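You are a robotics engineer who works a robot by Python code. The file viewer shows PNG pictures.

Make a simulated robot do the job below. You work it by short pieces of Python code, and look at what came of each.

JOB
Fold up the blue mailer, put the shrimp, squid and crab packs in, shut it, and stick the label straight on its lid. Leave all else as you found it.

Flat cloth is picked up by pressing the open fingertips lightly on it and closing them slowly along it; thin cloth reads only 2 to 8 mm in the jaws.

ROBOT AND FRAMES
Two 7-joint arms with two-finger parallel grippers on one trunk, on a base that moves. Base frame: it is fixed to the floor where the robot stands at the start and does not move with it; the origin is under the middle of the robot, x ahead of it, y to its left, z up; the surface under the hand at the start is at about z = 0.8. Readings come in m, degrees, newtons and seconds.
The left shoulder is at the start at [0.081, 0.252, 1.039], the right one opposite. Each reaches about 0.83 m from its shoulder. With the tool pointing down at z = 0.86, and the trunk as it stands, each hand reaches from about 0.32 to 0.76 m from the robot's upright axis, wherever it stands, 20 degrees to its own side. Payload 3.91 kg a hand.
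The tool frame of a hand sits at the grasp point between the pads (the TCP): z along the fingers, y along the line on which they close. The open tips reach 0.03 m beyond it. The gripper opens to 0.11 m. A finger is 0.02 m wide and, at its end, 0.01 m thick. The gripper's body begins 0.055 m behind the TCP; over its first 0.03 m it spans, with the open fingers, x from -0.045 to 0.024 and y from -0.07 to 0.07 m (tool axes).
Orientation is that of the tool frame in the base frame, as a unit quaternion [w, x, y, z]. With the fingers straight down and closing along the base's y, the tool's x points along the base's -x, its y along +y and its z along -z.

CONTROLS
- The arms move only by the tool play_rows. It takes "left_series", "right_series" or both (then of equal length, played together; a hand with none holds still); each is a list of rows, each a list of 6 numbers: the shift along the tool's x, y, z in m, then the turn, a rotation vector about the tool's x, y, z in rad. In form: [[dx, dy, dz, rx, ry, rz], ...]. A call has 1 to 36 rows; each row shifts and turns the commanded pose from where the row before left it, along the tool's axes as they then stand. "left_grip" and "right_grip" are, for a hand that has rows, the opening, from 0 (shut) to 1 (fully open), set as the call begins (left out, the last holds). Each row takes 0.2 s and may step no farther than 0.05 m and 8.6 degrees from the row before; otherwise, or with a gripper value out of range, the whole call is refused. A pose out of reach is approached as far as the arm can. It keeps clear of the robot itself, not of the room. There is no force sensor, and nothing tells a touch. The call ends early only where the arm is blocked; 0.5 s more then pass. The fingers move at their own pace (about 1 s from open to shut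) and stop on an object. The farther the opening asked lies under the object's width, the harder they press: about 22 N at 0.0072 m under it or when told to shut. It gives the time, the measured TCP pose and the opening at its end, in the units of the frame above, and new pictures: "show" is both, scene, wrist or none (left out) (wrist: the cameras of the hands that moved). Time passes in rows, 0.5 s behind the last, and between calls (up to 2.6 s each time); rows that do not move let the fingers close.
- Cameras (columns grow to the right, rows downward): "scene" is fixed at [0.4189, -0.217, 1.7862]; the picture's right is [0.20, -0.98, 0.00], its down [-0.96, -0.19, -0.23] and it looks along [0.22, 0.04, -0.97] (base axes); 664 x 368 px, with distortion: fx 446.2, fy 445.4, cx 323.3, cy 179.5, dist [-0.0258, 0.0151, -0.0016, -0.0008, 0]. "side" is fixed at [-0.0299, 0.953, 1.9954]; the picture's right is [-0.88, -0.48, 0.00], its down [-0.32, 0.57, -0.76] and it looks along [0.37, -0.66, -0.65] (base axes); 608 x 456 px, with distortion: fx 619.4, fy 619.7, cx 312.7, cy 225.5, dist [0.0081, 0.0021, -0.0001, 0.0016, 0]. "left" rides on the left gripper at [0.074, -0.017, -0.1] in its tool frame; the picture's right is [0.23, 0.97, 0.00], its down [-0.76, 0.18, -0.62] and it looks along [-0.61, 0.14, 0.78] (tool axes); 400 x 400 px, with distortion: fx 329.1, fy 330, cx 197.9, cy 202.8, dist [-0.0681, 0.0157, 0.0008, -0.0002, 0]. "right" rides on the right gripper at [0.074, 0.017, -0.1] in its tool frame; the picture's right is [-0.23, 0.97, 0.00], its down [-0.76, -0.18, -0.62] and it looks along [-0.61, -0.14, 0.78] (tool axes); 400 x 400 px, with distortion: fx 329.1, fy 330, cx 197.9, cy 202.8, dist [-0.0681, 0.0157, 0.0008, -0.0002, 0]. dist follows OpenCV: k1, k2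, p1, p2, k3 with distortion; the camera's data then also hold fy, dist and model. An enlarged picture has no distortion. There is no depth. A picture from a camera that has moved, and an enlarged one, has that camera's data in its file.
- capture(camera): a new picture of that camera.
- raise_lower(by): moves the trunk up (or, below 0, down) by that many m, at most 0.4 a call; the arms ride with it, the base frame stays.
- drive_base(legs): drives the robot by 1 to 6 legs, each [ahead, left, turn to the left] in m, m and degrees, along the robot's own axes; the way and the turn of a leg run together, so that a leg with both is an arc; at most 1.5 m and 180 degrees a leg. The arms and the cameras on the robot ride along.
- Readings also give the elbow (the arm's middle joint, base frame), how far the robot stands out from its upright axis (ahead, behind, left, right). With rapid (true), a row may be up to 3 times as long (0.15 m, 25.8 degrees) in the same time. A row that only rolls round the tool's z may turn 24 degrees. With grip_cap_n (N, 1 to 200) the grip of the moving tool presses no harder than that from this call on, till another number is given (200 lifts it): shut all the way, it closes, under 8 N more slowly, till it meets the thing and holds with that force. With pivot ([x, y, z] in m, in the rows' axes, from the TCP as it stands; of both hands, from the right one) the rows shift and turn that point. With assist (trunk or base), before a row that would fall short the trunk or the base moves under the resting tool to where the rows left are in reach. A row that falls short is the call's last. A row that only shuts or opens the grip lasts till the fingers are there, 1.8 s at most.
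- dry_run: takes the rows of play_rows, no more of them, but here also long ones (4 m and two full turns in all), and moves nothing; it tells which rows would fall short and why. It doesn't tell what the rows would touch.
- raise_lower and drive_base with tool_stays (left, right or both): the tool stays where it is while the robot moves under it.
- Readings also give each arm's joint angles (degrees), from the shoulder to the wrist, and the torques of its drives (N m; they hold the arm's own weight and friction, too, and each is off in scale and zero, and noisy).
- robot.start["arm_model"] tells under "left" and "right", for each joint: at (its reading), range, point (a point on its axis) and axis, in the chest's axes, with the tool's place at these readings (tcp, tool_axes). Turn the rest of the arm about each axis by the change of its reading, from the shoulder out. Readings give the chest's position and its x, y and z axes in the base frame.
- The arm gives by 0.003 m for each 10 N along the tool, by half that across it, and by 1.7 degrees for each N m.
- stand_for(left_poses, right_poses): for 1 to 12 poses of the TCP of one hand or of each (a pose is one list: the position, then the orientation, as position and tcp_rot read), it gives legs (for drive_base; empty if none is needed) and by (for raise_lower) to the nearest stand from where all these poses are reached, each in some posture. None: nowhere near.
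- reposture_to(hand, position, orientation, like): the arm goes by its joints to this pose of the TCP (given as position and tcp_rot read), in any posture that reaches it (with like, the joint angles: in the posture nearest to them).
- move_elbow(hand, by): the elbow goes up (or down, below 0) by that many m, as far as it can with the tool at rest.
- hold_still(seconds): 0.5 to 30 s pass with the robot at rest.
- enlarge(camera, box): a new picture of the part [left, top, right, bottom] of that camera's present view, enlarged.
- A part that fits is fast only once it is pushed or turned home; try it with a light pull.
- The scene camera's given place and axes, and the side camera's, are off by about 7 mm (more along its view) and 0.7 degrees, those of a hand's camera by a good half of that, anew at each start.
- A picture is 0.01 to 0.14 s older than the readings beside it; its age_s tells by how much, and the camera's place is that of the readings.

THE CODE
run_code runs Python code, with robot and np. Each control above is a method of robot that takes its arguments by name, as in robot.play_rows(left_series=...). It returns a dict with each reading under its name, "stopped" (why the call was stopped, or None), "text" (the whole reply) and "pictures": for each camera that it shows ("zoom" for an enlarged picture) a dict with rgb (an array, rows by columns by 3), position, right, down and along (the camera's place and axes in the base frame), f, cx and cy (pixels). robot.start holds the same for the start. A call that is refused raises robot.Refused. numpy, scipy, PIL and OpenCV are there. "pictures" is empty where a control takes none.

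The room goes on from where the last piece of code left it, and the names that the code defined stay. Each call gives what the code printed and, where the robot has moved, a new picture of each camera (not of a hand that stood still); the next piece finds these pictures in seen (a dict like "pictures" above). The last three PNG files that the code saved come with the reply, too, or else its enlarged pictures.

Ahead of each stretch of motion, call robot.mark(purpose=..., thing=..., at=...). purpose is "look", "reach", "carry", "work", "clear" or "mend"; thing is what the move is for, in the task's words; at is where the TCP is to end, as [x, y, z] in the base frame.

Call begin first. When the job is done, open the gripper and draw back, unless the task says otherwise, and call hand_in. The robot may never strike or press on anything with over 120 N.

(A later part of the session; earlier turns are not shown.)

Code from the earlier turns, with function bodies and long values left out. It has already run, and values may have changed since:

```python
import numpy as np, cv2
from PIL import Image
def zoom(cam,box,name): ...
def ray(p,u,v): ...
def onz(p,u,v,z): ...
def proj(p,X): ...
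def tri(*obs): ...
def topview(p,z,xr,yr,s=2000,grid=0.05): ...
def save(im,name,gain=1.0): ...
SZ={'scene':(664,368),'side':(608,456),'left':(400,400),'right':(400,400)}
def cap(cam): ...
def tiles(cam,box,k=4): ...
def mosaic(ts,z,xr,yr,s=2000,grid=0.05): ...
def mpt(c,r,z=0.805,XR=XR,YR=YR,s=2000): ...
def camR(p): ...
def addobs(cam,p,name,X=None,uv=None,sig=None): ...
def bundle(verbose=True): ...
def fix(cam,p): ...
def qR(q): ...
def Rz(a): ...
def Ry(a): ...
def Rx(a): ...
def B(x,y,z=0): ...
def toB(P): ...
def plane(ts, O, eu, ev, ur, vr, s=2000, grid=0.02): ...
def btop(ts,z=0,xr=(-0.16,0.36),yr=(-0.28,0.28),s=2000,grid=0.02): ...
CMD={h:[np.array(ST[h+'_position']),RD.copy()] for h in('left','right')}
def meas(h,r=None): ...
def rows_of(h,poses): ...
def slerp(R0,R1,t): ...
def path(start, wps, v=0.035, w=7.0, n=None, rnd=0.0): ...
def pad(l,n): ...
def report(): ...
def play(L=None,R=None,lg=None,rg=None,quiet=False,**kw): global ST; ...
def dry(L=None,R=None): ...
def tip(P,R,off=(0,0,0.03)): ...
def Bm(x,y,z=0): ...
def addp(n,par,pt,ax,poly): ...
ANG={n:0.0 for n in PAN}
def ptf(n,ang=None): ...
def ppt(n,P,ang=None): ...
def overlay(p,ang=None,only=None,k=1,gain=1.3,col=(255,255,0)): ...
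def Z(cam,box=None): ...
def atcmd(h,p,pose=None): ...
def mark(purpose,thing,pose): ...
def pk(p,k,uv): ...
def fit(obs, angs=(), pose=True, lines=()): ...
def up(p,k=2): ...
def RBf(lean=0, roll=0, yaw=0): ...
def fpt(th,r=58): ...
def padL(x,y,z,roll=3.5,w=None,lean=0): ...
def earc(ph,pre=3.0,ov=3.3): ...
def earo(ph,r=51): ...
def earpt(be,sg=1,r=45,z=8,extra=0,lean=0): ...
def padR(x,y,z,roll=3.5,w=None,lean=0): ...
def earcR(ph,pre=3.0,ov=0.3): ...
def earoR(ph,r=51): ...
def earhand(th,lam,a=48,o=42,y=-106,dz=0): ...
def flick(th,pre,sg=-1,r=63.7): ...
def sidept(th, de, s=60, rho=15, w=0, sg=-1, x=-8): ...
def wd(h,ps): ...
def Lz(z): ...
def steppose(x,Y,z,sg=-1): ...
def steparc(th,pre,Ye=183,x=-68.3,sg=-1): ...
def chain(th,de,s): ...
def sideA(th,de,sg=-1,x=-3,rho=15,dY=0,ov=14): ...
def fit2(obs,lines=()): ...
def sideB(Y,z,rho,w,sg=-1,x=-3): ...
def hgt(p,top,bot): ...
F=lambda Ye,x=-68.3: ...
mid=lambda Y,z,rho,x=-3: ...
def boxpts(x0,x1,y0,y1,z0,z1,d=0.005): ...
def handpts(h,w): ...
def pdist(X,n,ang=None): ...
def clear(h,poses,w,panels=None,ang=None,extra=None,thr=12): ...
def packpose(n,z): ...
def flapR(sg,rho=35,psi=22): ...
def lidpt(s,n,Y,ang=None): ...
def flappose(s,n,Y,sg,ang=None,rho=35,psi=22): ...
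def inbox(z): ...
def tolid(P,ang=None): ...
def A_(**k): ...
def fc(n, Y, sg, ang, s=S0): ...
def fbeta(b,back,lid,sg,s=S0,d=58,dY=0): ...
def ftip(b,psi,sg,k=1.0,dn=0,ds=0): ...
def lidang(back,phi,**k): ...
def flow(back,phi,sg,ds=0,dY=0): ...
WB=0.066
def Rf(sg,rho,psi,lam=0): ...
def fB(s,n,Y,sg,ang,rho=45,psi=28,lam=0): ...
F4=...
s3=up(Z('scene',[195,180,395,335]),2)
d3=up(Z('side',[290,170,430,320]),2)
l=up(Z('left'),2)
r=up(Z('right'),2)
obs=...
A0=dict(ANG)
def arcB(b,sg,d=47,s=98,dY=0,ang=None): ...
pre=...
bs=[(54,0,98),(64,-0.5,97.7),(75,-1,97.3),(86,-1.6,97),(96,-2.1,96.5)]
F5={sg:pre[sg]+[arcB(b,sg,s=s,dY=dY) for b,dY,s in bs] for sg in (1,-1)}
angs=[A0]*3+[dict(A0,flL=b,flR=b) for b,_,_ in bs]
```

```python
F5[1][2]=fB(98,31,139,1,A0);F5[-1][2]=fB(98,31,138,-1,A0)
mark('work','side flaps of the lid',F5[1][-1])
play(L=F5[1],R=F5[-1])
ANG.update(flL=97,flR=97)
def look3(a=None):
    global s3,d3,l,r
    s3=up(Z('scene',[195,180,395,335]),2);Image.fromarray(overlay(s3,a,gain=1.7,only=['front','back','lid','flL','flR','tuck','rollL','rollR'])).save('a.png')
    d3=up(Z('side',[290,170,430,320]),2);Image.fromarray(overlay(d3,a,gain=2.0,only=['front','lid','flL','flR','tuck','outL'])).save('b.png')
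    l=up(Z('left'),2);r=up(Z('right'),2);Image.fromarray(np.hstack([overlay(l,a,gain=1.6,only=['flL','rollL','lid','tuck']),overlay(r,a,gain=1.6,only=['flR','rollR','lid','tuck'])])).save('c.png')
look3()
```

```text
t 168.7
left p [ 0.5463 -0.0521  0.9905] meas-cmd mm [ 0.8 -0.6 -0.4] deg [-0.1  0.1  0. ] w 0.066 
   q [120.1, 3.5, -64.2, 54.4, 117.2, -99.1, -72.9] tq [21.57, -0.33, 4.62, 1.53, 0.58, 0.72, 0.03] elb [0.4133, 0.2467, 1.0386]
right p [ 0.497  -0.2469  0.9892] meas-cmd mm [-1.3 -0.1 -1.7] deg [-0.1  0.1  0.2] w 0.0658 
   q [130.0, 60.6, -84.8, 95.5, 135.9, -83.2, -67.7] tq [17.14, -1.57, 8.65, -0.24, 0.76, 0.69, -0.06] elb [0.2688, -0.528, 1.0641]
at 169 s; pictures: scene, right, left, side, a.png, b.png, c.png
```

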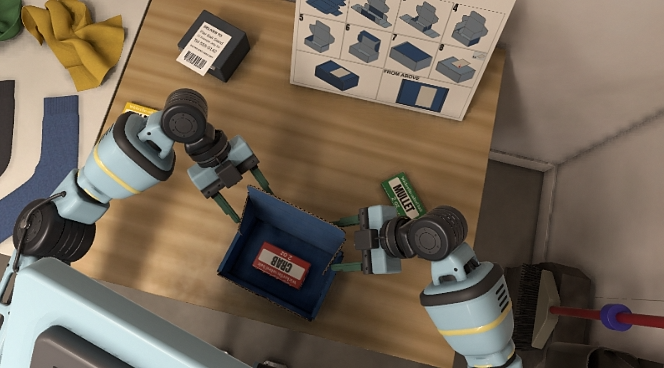

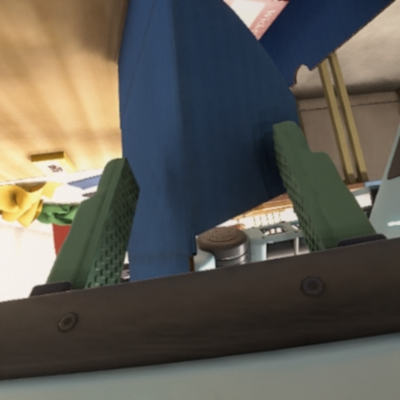

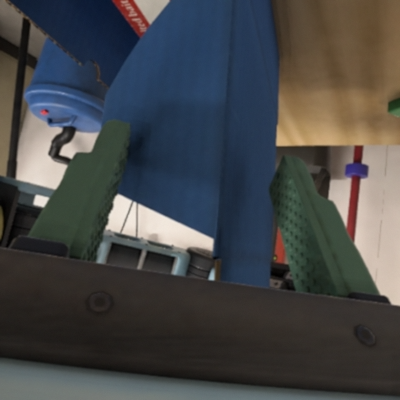

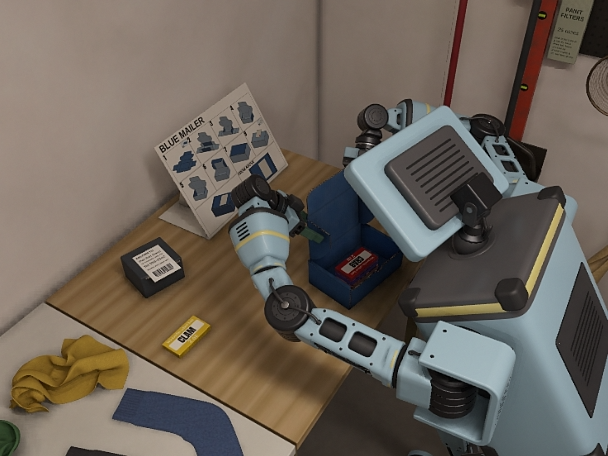

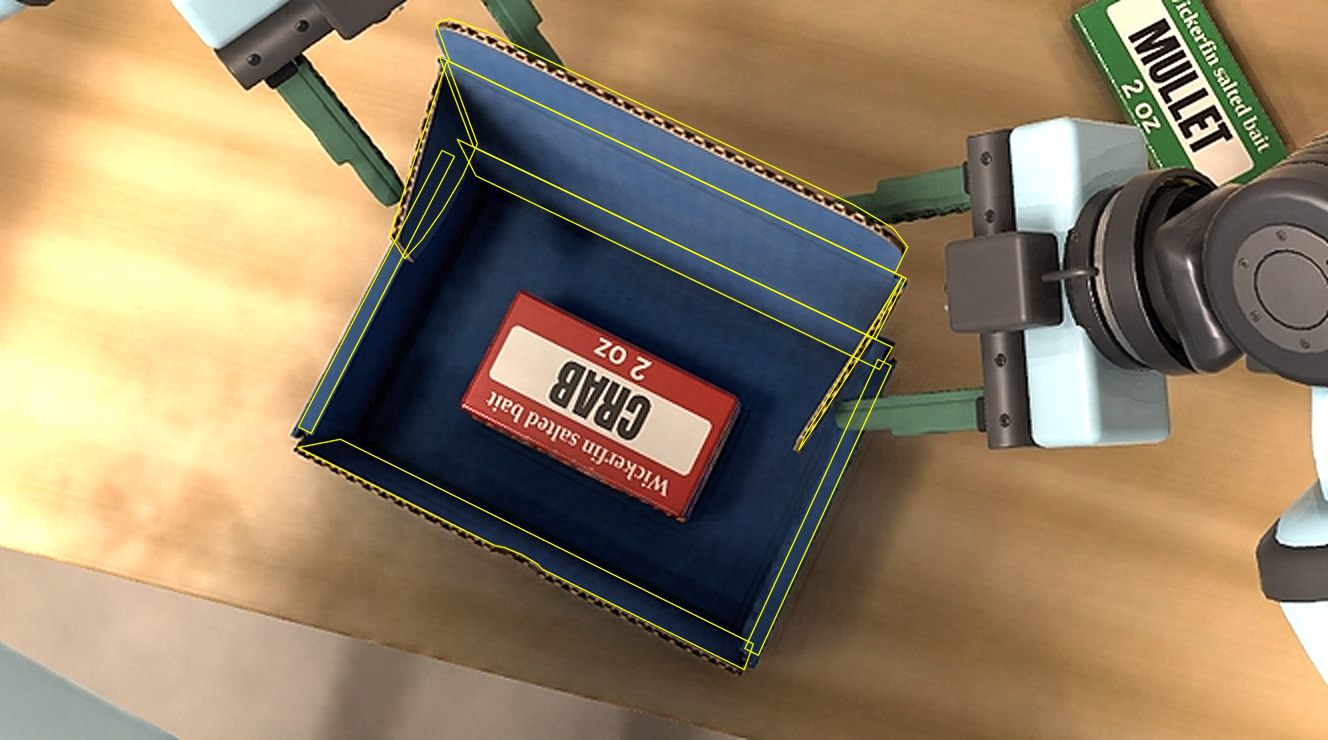

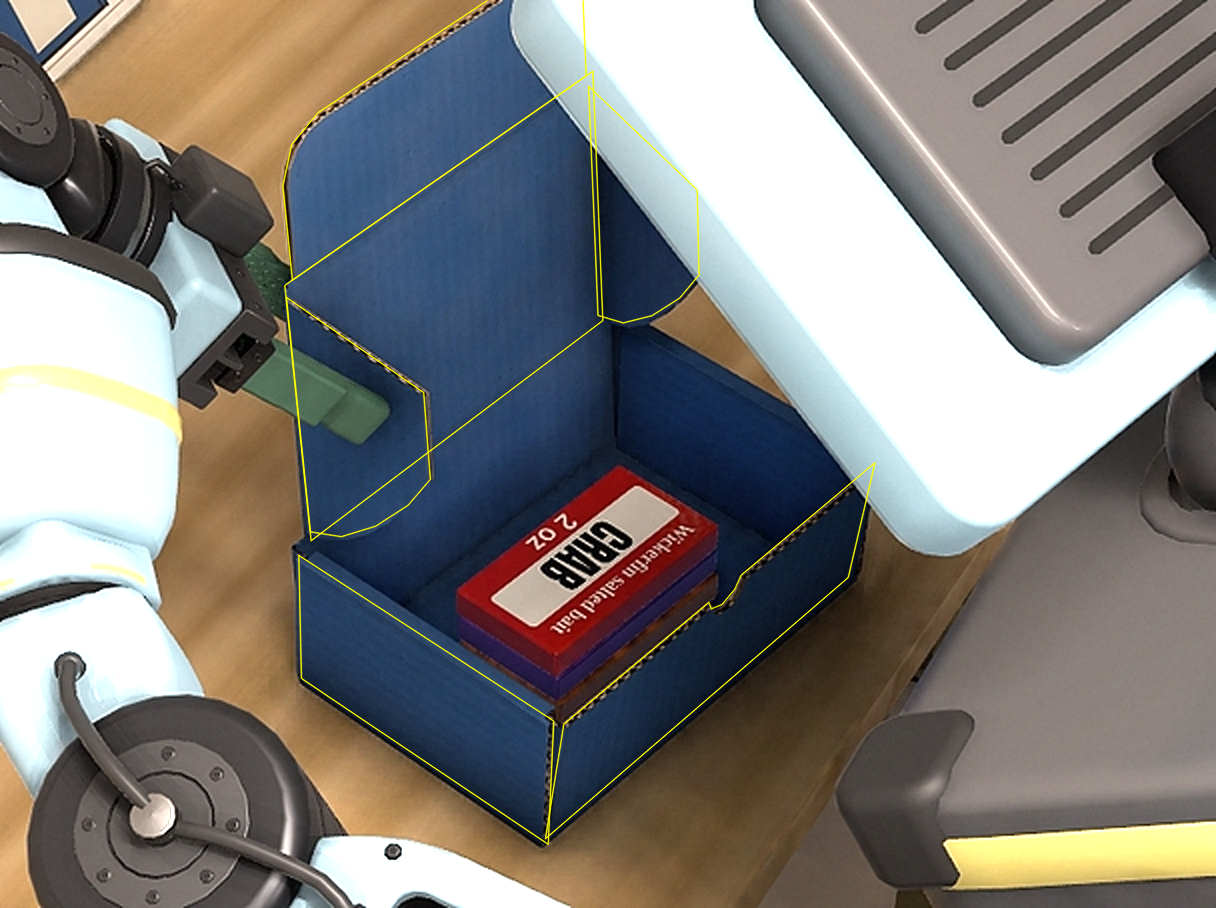

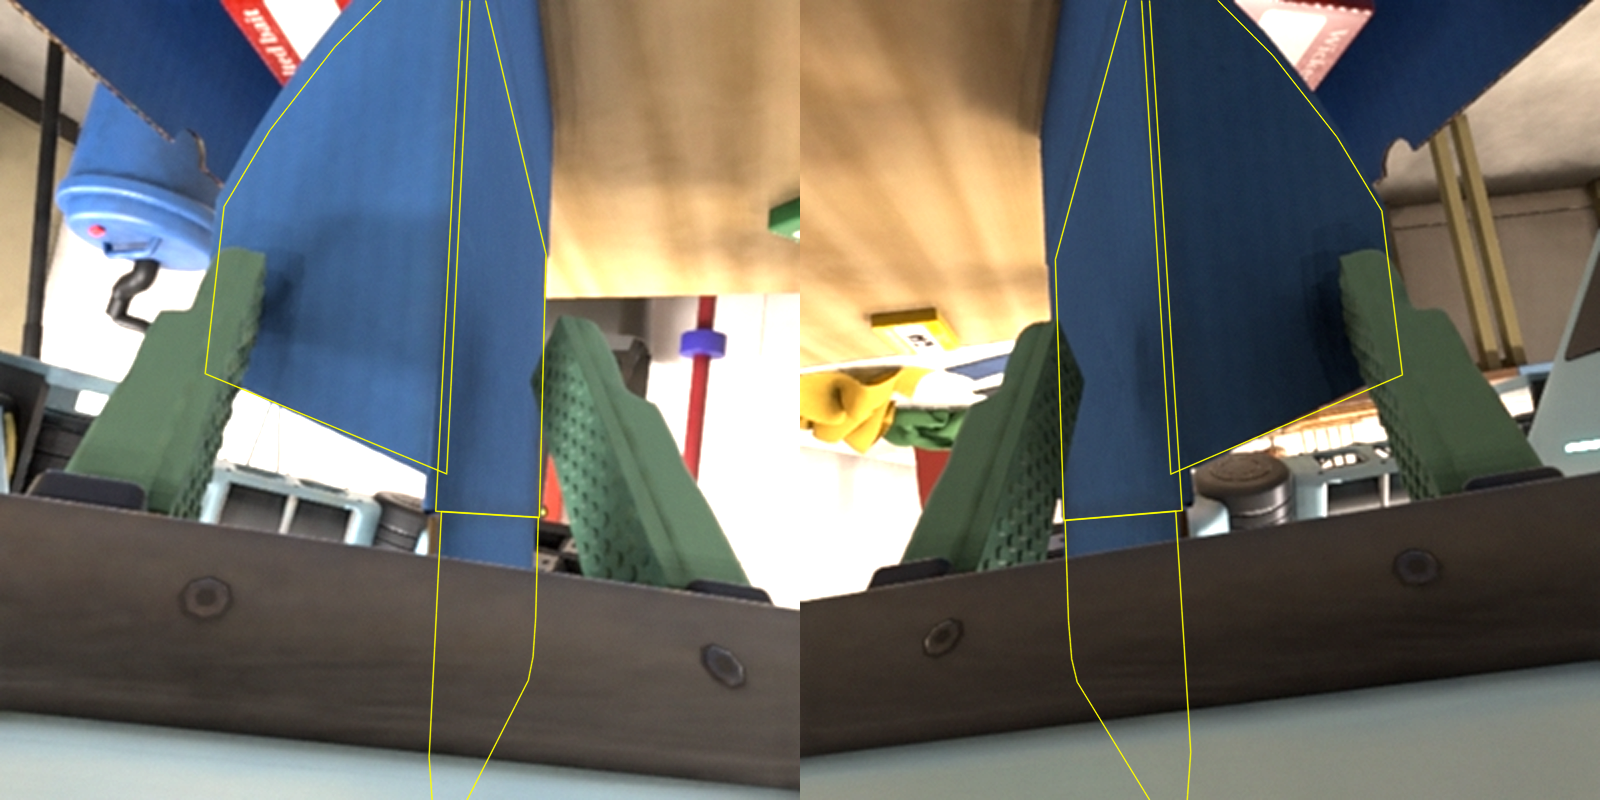

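```python
seq=[(86,92,95,46.3,0),(86,85,93,45.5,0),(86.3,76,91.5,45,2),(87,66,91,45,6),(87.5,56,91,45,11),(88,47,91,45,15),(88,41,91,45,17)]
angs=[lidang(q[0],q[1]) for q in seq]
FL={sg:[fB(q[2],q[3],91.7,sg,a,lam=q[4]) for a,q in zip(angs,seq)] for sg in (1,-1)}
mark('work','lid of the blue mailer',FL[1][-1])
play(L=FL[1][:3],R=FL[-1][:3])
look3(angs[2])
```

```text
t 169.9
left p [ 0.5146 -0.0441  0.9692] meas-cmd mm [-1.4  0.2 -0.2] deg [0.  0.2 0.3] w 0.066 
   q [116.0, 10.2, -65.5, 70.2, 116.6, -92.8, -67.8] tq [19.31, -0.36, 5.29, 1.98, 0.57, 0.46, 0.06] elb [0.4122, 0.284, 1.0133]
right p [ 0.4693 -0.2407  0.9703] meas-cmd mm [ 0.6 -1.   0.9] deg [-0.1 -0.   0.1] w 0.0659 
   q [127.9, 65.1, -84.8, 105.0, 133.3, -77.9, -66.3] tq [16.18, -2.34, 8.62, -0.07, 0.78, 0.65, -0.04] elb [0.247, -0.543, 1.0593]
at 170 s; pictures: scene, right, left, side, a.png, b.png, c.png
```

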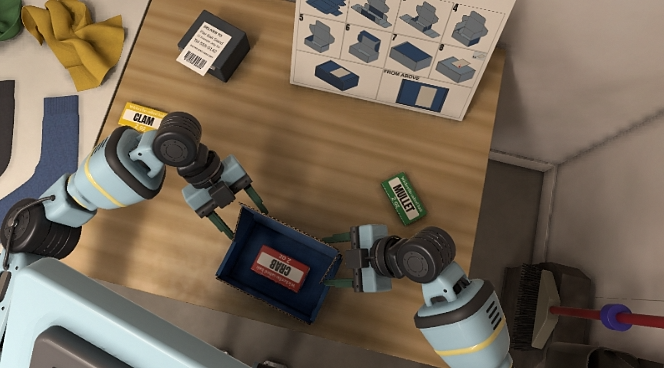

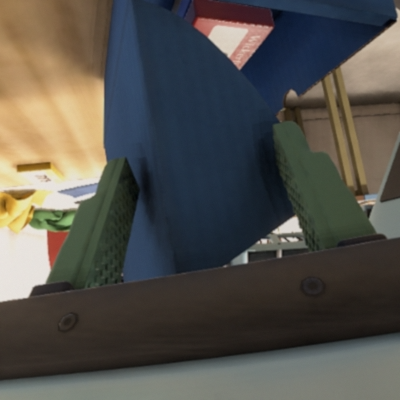

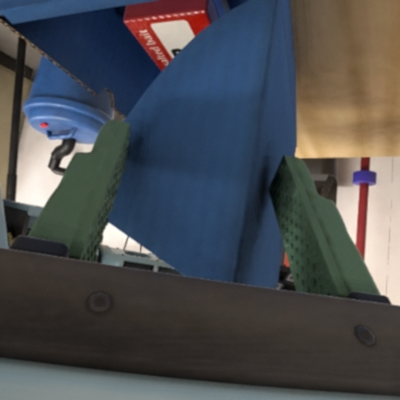

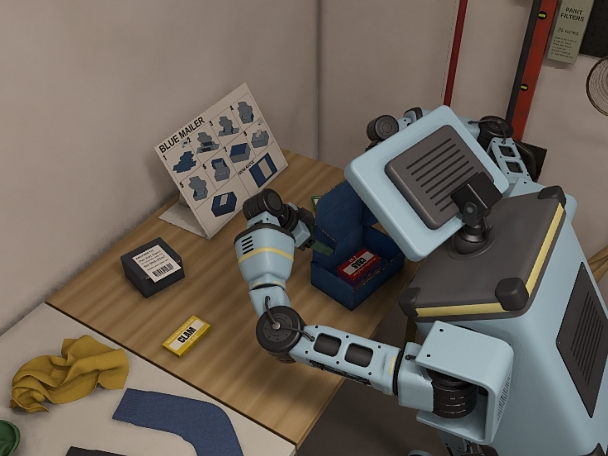

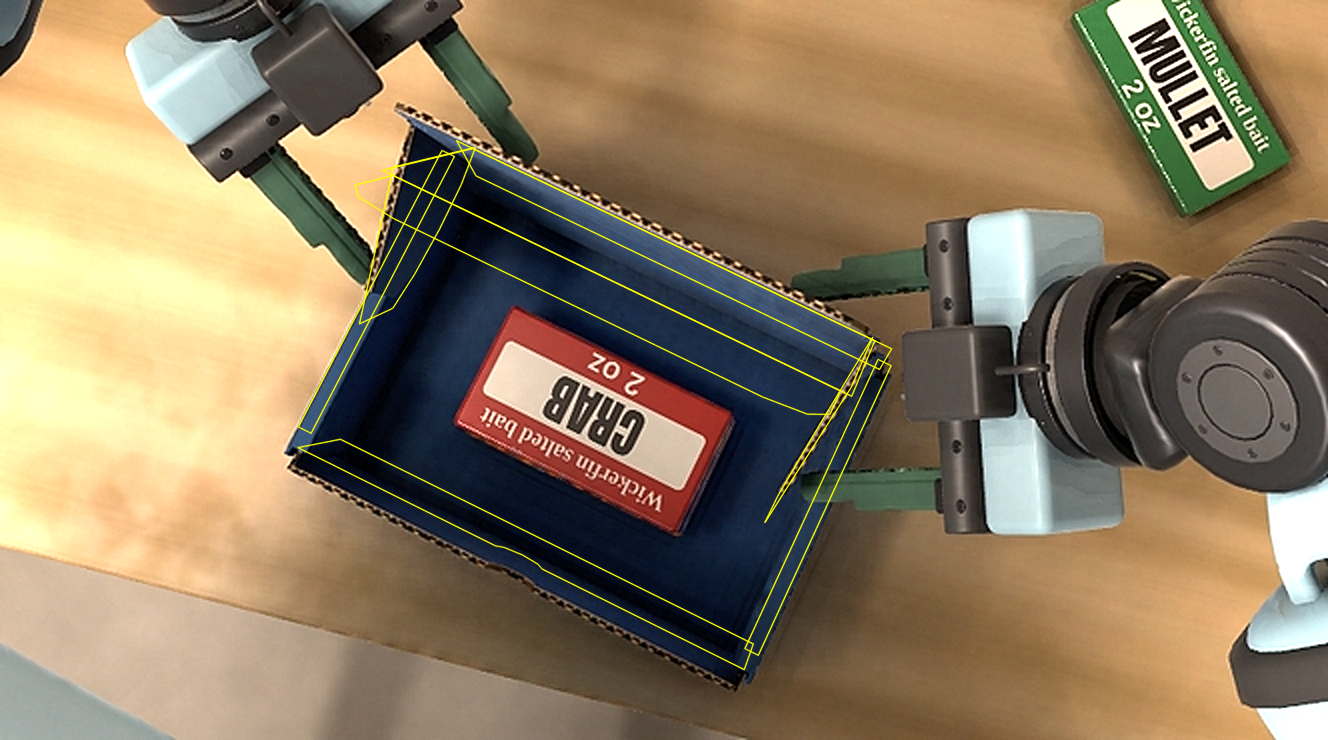

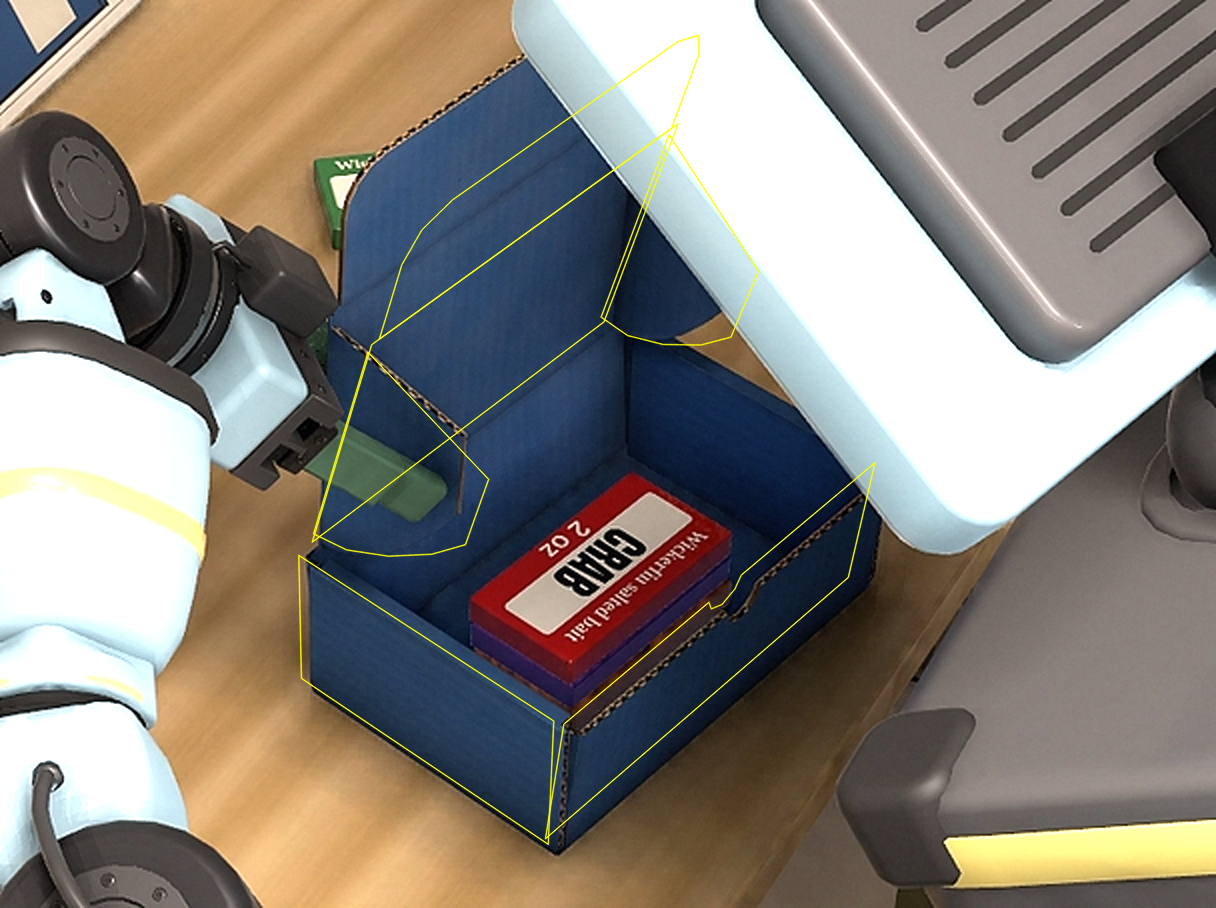

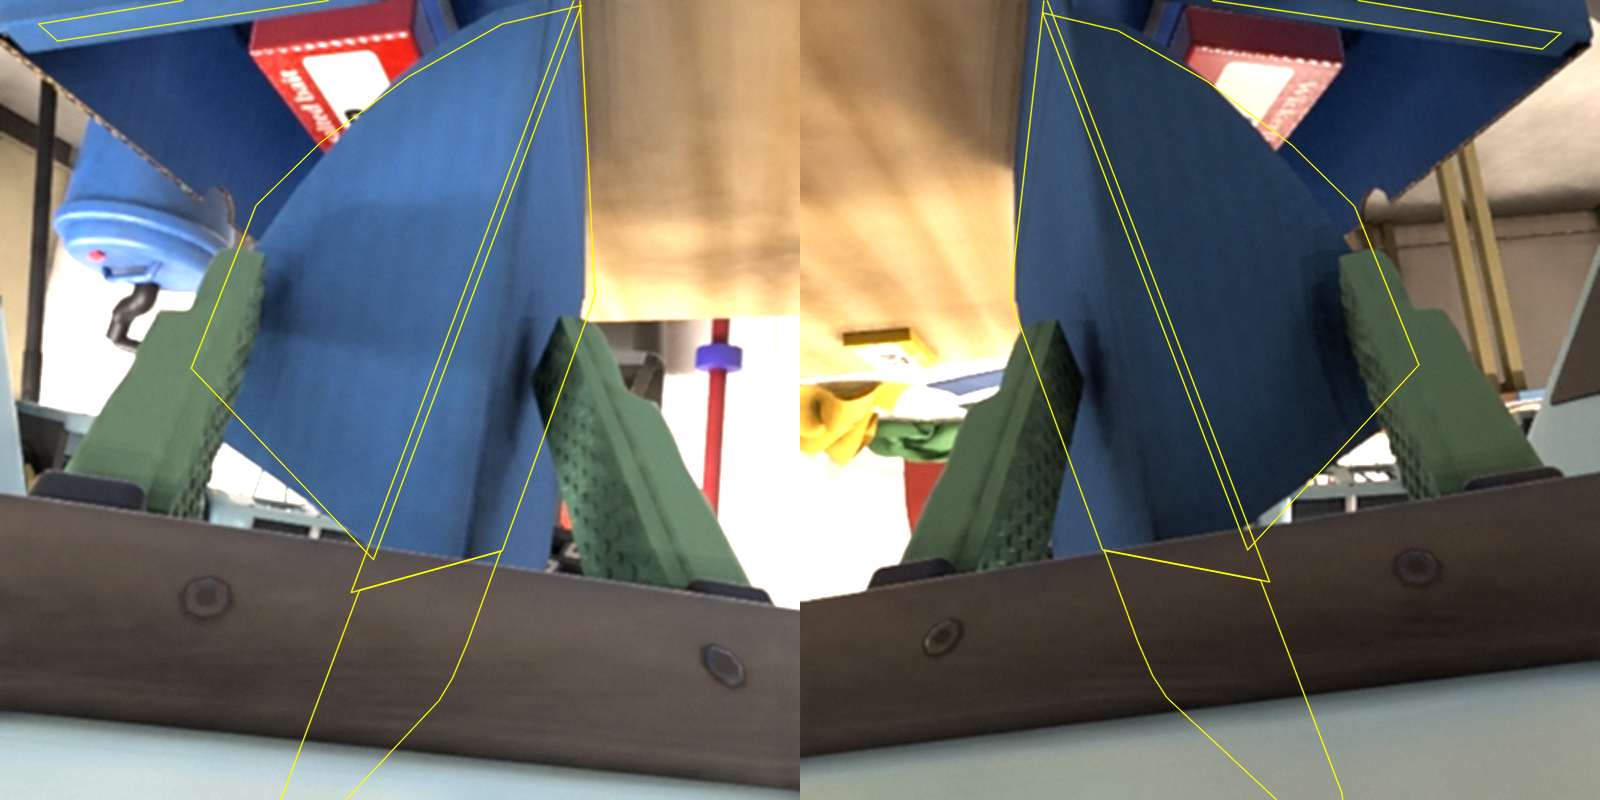

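```python
ANG.update(back=86,lid=7)
obs=[(s3,(289,468),'front',(-143.5,105.5,-1.35)),(s3,(736,687),'front',(-143.5,-105.5,-1.35)),(s3,(368,290),'flL',(249,162.7,-1.35)),(s3,(783,492),'flR',(249,-162.7,-1.35)),
(d3,(557,854),'outL',(-70.5,108.3,-2.7)),(d3,(311,688),'outL',(70.5,108.3,-2.7)),(d3,(566,723),'outL',(-70.5,184.3,-1.35)),(d3,(333,327),'flL',(272,97.3,-1.35)),(d3,(465,437),'flL',(249,162.7,-1.35)),(d3,(460,513),'flL',(204,162.7,-1.35))]
lines=[(s3,(650,218),'tuck',(348.5,-70,-1.35),(348.5,70,-1.35)),(s3,(450,124),'tuck',(348.5,-70,-1.35),(348.5,70,-1.35)),(d3,(450,102),'tuck',(348.5,-70,-1.35),(348.5,70,-1.35)),
(l,(462,550),'flL',(150,97.3,-2.7),(270,97.3,-2.7)),(l,(545,20),'flL',(150,97.3,-2.7),(270,97.3,-2.7)),(r,(353,530),'flR',(150,-97.3,-2.7),(270,-97.3,-2.7)),(r,(275,20),'flR',(150,-97.3,-2.7),(270,-97.3,-2.7))]
fit(obs,('front','back','lid','flL','flR'),lines=lines)
for h,sg in (('left',1),('right',-1)):
    P,R=meas(h);print(h,'B',tolid(P+R@np.array([-0.01,-sg*WB/2,0.029])),'A',tolid(P+R@np.array([-0.01,sg*WB/2,0.029])))
look3()
```

```text
box [ 0.4381 -0.1299  0.8028] -13.28 {'front': np.float64(84.4), 'back': np.float64(87.2), 'lid': np.float64(4.8), 'flL': np.float64(97.5), 'flR': np.float64(97.5)} res [ 0.  -0.5 -0.1 -0.4 -1.1  0.   0.   0.7  0.1  0.6 -0.2  0.  -0.1 -0.2  0.1  1.   0.5  0.1 -0.6  1.5 -1.5  0.6 -0.3  0.6  0.5 -0.9  1.1  0.3  0.1
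  0.  -0.8 -0.7  0.1 -0.4  0.5 -0.4 -0. ]
left B [79.8 56.8 92.2] A [79.6 -1.4 61.2]
right B [ 80.7  55.6 -91.7] A [ 80.6  -2.8 -60.9]
at 170 s; pictures: a.png, b.png, c.png
```

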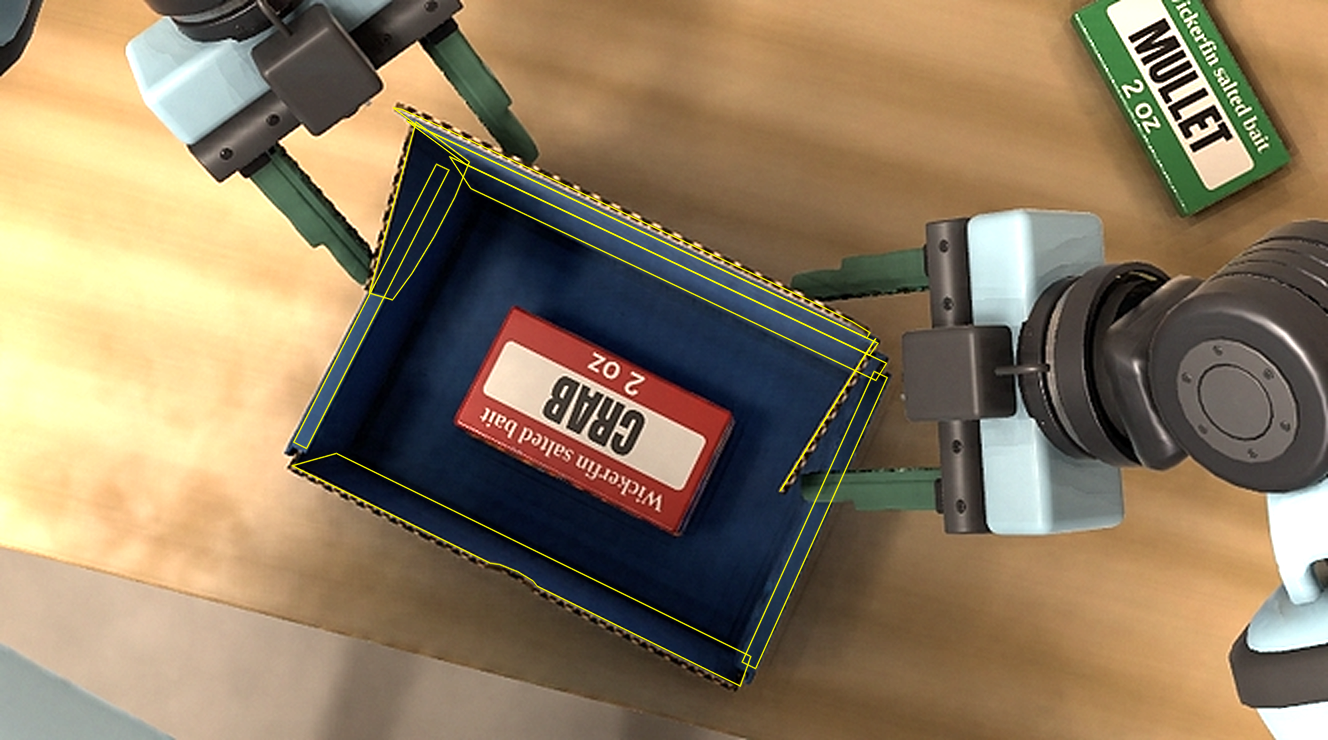

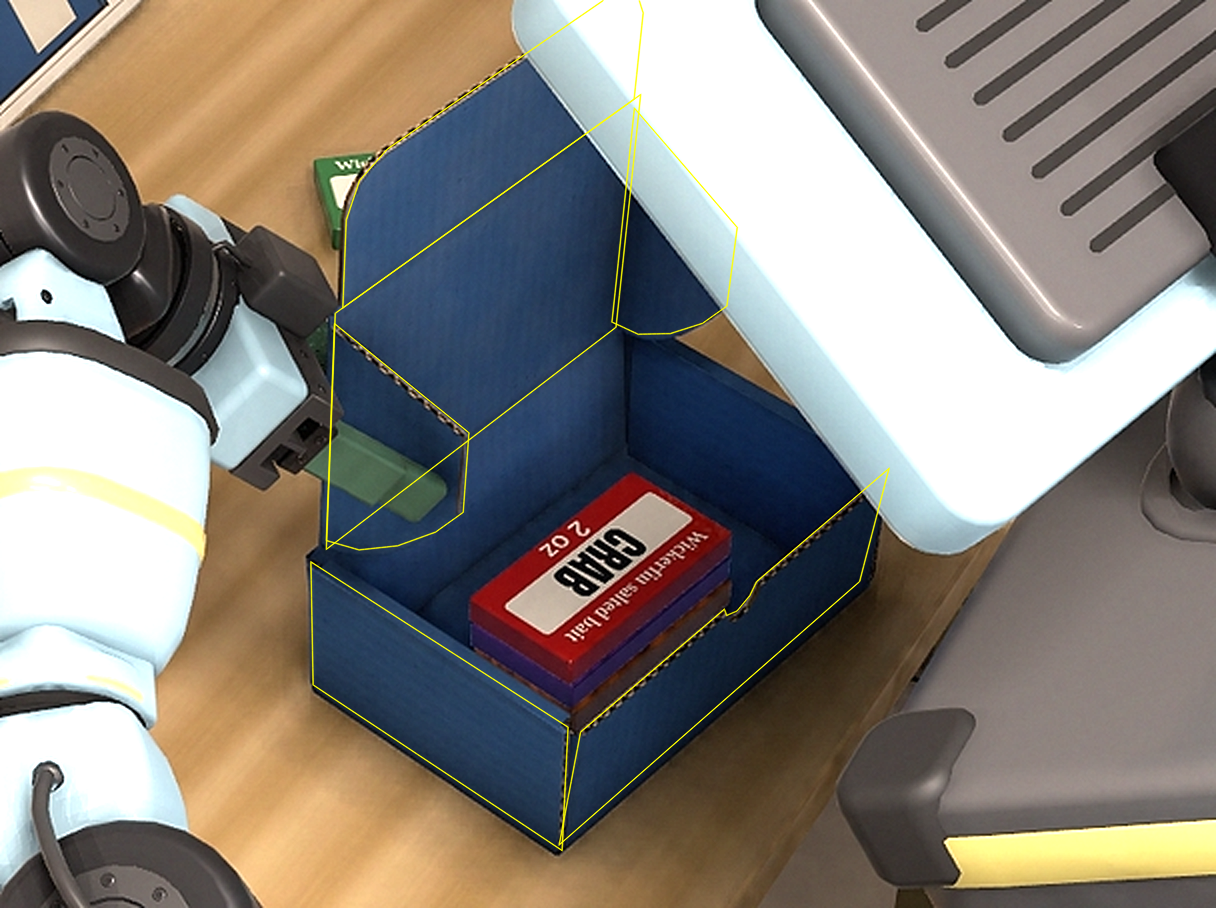

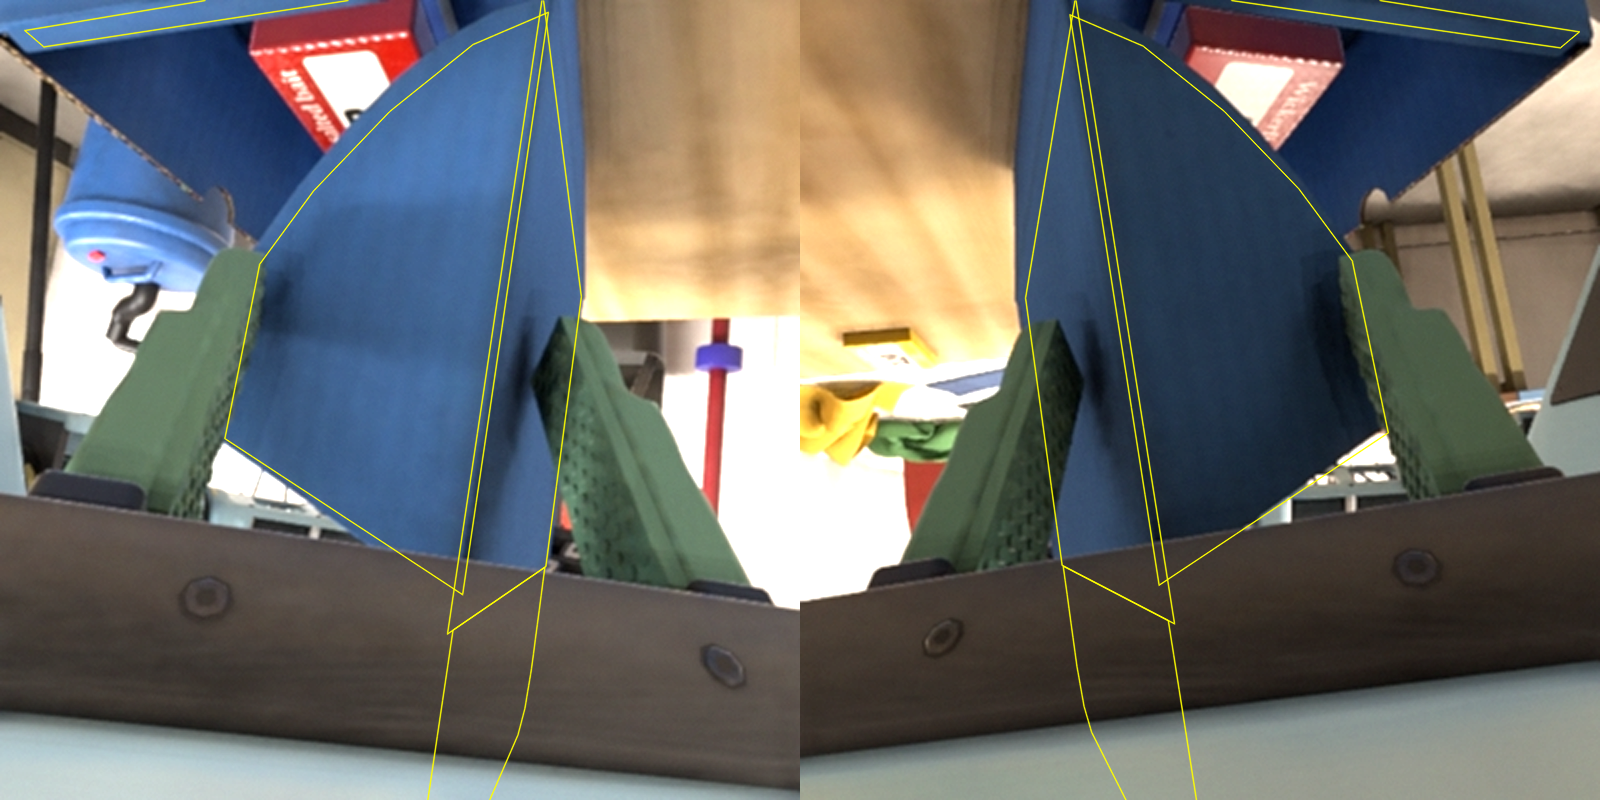

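```python
def zoomat(cam,P,half,k=1):
    p=fix(cam,cap(cam)) if False else Z(cam);uv=proj(p,np.array(P)[None])[0]*SZ[cam][0]/p['rgb'].shape[1]
    W,H=SZ[cam];hw=half;hh=half*H/W
    x0=min(max(uv[0]-hw,0),W-2*hw);y0=min(max(uv[1]-hh,0),H-2*hh)
    return up(Z(cam,[x0,y0,x0+2*hw,y0+2*hh]),k)
z1=zoomat('side',Bm(62,100,76),16);z2=zoomat('side',Bm(62,-100,76),16)
on=['flL','flR','rollL','rollR','back','lid']
Image.fromarray(np.vstack([np.hstack([np.clip(z['rgb']*3.2,0,255).astype(np.uint8) for z in (z1,z2)]),np.hstack([overlay(z,gain=3.0,only=on) for z in (z1,z2)])])).save('a.png')
z3=zoomat('scene',Bm(62,100,76),22);z4=zoomat('scene',Bm(62,-100,76),22)
Image.fromarray(np.vstack([np.hstack([np.clip(z['rgb']*3.2,0,255).astype(np.uint8) for z in (z3,z4)]),np.hstack([overlay(z,gain=3.0,only=on) for z in (z3,z4)])])).save('b.png')
z5=up(Z('left',[180,0,300,120]),2);z6=up(Z('right',[100,0,220,120]),2);save(np.hstack([z5['rgb'],z6['rgb']]),'c.png',2.5)
```

```text
at 170 s; pictures: a.png, b.png, c.png
```

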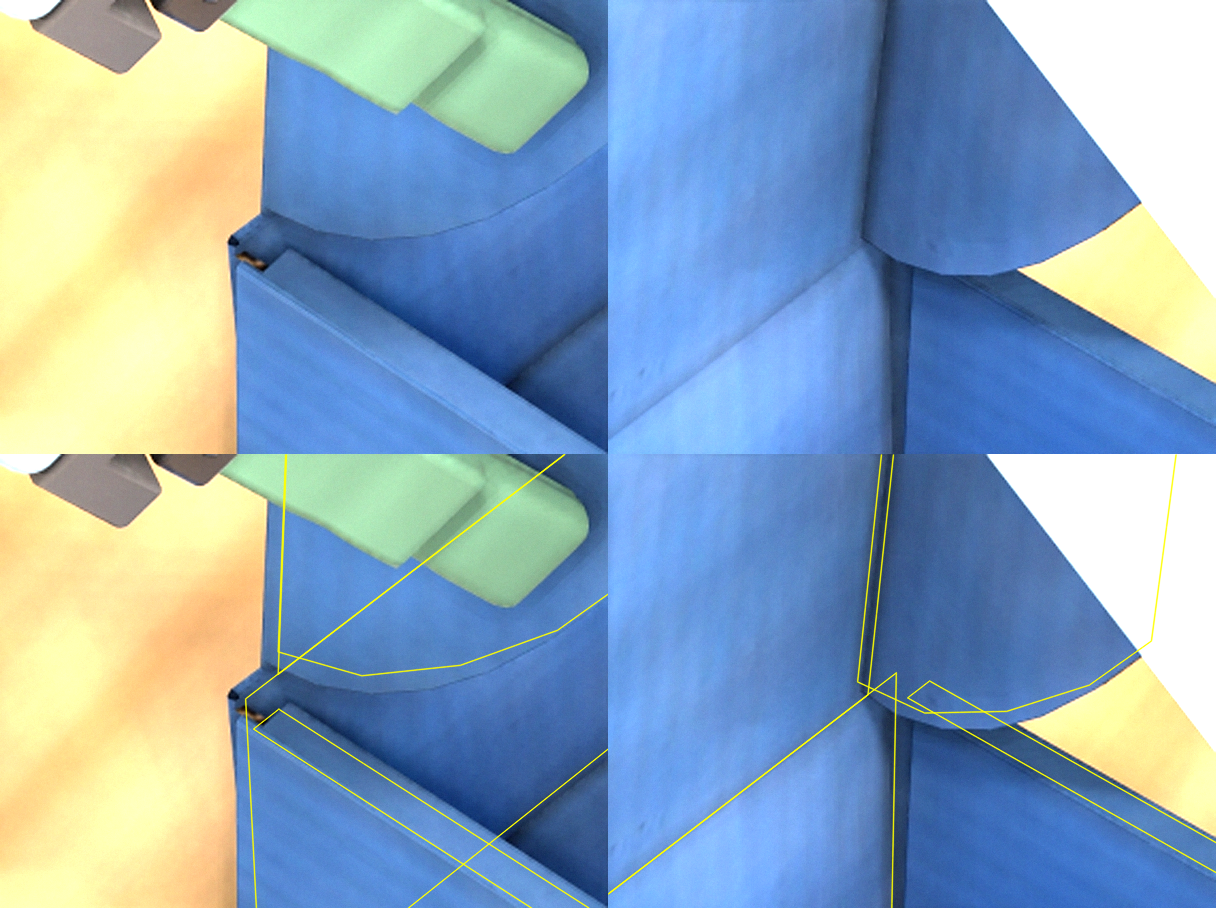

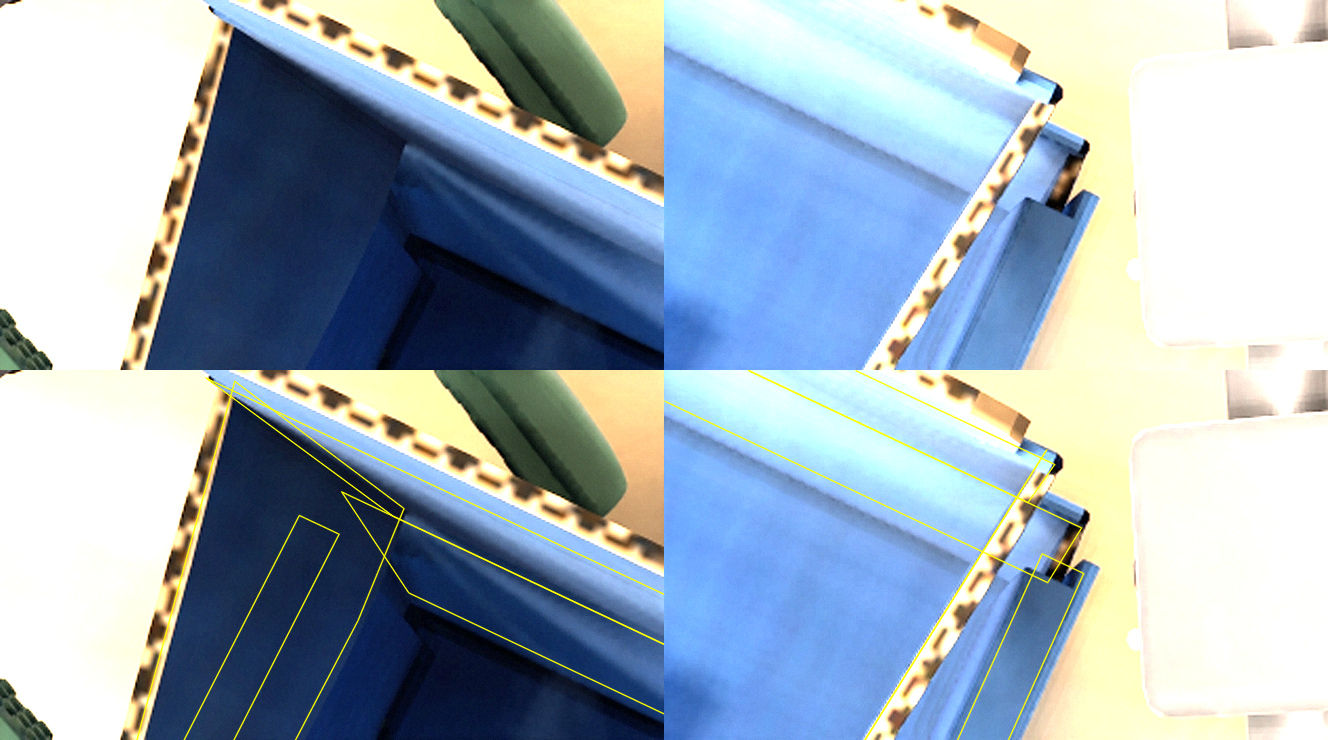

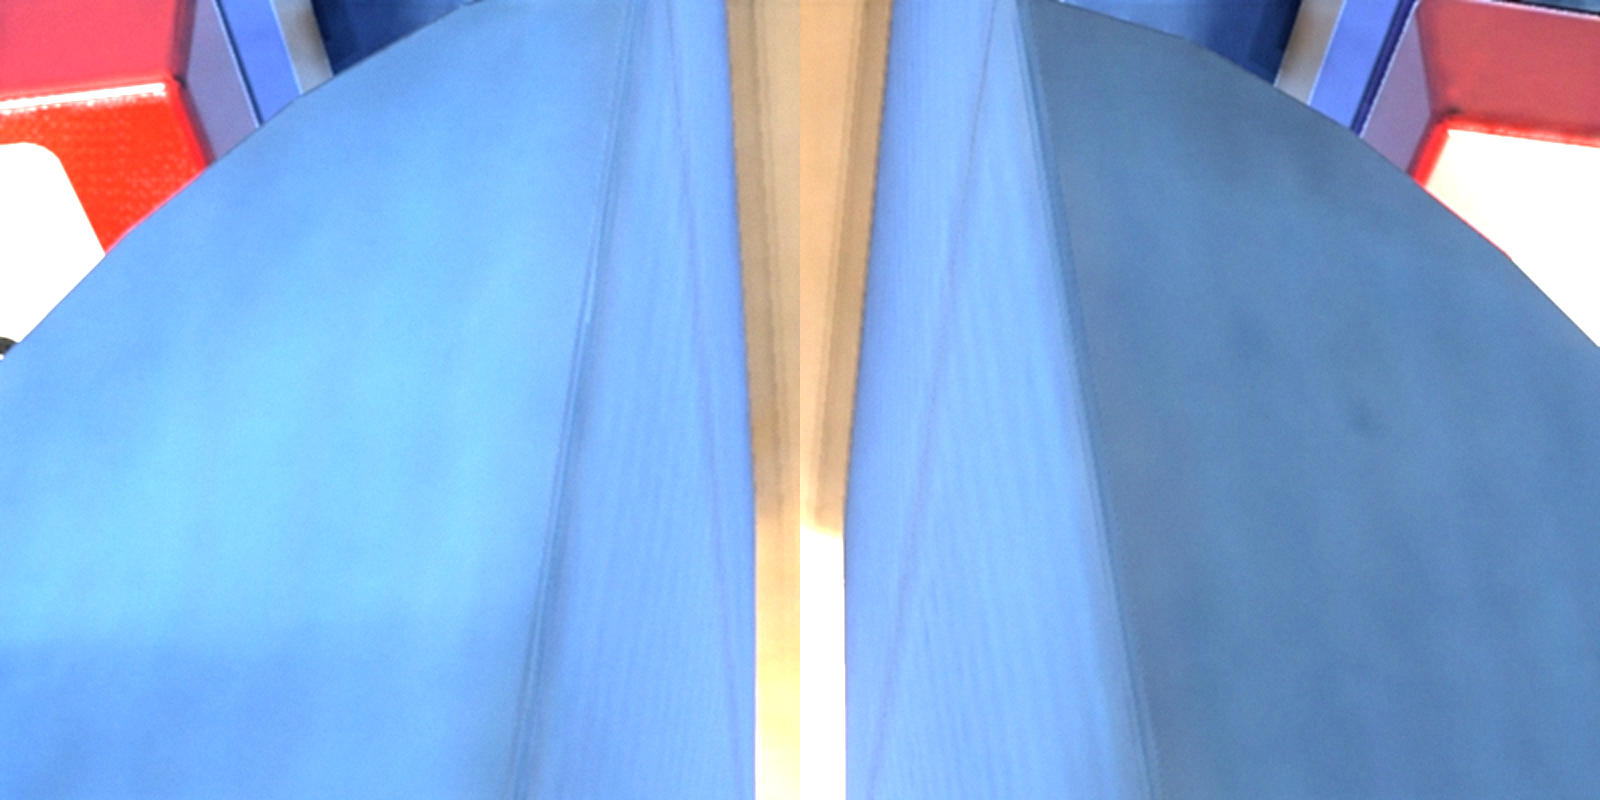

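```python
def fBw(w,s,n,Y,sg,ang,rho=45,psi=28,lam=0): return tip(lidpt(s,n,sg*Y,ang),Rf(sg,rho,psi,lam),(-0.010,-sg*w/2,0.029))
def arcn(b,d): t=np.radians(b);return d*np.sin(t)-1.35*np.cos(t),97.3+d*np.cos(t)+1.35*np.sin(t)
A0=A_(back=86,lid=-0.5);W2=0.038
F6={sg:[fBw(WB,79.5,56,92,sg,A_(back=86.4,lid=1.5),lam=2)]+[fBw(WB,s,arcn(b,56)[0]-k,arcn(b,56)[1]+e,sg,A0,lam=la) for b,s,e,k,la in ((86,79,0,0,3),(70,79,0,0,6),(54,80,2,0,10),(46,86,3,2,14))] for sg in (1,-1)}
F7={sg:[fBw(W2,98,22,130,sg,A0,lam=20),fBw(W2,108,17,122,sg,A0,lam=25)] for sg in (1,-1)}
F8={sg:[fBw(W2,s,arcn(b,26)[0],arcn(b,26)[1]+e,sg,A0,lam=25) for b,s,e in ((56,108,0),(70,107.5,-0.6),(84,107,-1.3),(97,106.5,-2))] for sg in (1,-1)}
clear('left',F6[1],WB,ang=[dict(A0,flL=b) for b in (97,86,70,54,50)],thr=12)
clear('left',F7[1],W2,ang=dict(A0,flL=50),thr=12);clear('left',F7[1][:1],0.052,ang=dict(A0,flL=50),thr=12)
clear('left',F8[1],W2,ang=[dict(A0,flL=b) for b in (56,70,84,97)],thr=12)
def lowseq(seq,Y=93.4):
    D=38*np.cos(np.radians(28));an=[lidang(q[0],q[1],flL=96,flR=96) for q in seq]
    return {sg:[fBw(W2,q[2],D*np.sin(np.radians(q[1]+q[3]))-1.4,Y,sg,a,lam=q[3]) for a,q in zip(an,seq)] for sg in (1,-1)},an
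SEQ=[(86,90,104,27),(86.5,82,101,32),(87,73,98.5,37),(87.5,64,96.5,39),(88,55,94.5,39),(88,47,93,36),(88,41,92,33)]
FL,angs=lowseq(SEQ)
clear('left',FL[1],W2,ang=angs,thr=12)
print(wd('left',F6[1]+F7[1]+F8[1]+FL[1]),wd('right',F6[-1]+F7[-1]+F8[-1]+FL[-1]));dry(L=F6[1]+F7[1]+F8[1]+FL[1],R=F6[-1]+F7[-1]+F8[-1]+FL[-1])
```

```text
0 [53.0, 82.0, 149.0] ['f+/lid -1', 'f+/flL 10', 'f-/flL 0', 'body/tuck 2']
1 [57.0, 93.0, 151.0] ['f+/lid 0', 'f+/flL 9', 'f-/flL -1', 'body/tuck 12']
2 [61.0, 108.0, 152.0] ['f+/lid 4', 'f+/flL 7', 'f-/flL -1']
3 [69.0, 123.0, 155.0] ['f+/lid 11', 'f+/flL 11', 'f-/flL -0']
4 [77.0, 130.0, 163.0] ['f-/flL 5']
0 [81.0, 127.0, 173.0] ['f-/flL 7']
1 [87.0, 119.0, 184.0] ['f-/flL 5']
0 [81.0, 127.0, 173.0] ['f-/flL 6']
0 [83.0, 110.0, 184.0] ['f+/lid 7', 'f+/tuck 10', 'f+/flL 7', 'f-/flL -1']
1 [80.0, 104.0, 184.0] ['f+/lid 3', 'f+/tuck 5', 'f+/flL 5', 'f-/flL -1']
2 [78.0, 97.0, 184.0] ['f+/lid 1', 'f+/tuck 1', 'f+/flL 7', 'f-/flL -1']
3 [78.0, 90.0, 183.0] ['f+/lid 1', 'f+/tuck -1', 'f+/flL 9', 'f-/flL -1']
0 [67.0, 90.0, 180.0] ['f+/lid -0', 'f+/tuck -1', 'f+/flL 7', 'f-/flL -1']
1 [52.0, 90.0, 174.0] ['f+/lid -1', 'f+/tuck -0', 'f+/flL 5', 'f-/flL -1']
2 [36.0, 90.0, 165.0] ['f+/lid -0', 'f+/tuck 2', 'f+/flL 5', 'f-/flL -1']
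3 [22.0, 90.0, 153.0] ['f+/lid -0', 'f+/tuck 7', 'f+/flL 6', 'f-/flL -1']
4 [11.0, 90.0, 139.0] ['f+/lid -0', 'f+/flL 9', 'f-/flL -1']
5 [5.0, 90.0, 126.0] ['f+/lid -0', 'f+/flL 9', 'f-/flL -1']
6 [3.0, 90.0, 115.0] ['f+/lid -0', 'f+/flL 8', 'f-/flL -1']
[0.565 0.566 0.56  0.557 0.554 0.543 0.537 0.534 0.532 0.531 0.531 0.514 0.483 0.451 0.429 0.416 0.417 0.422] [0.446 0.449 0.446 0.446 0.445 0.435 0.428 0.423 0.419 0.417 0.416 0.399 0.368 0.335 0.313 0.299 0.3   0.304]
every row is in reach
at 170 s; pictures: scene, side
```

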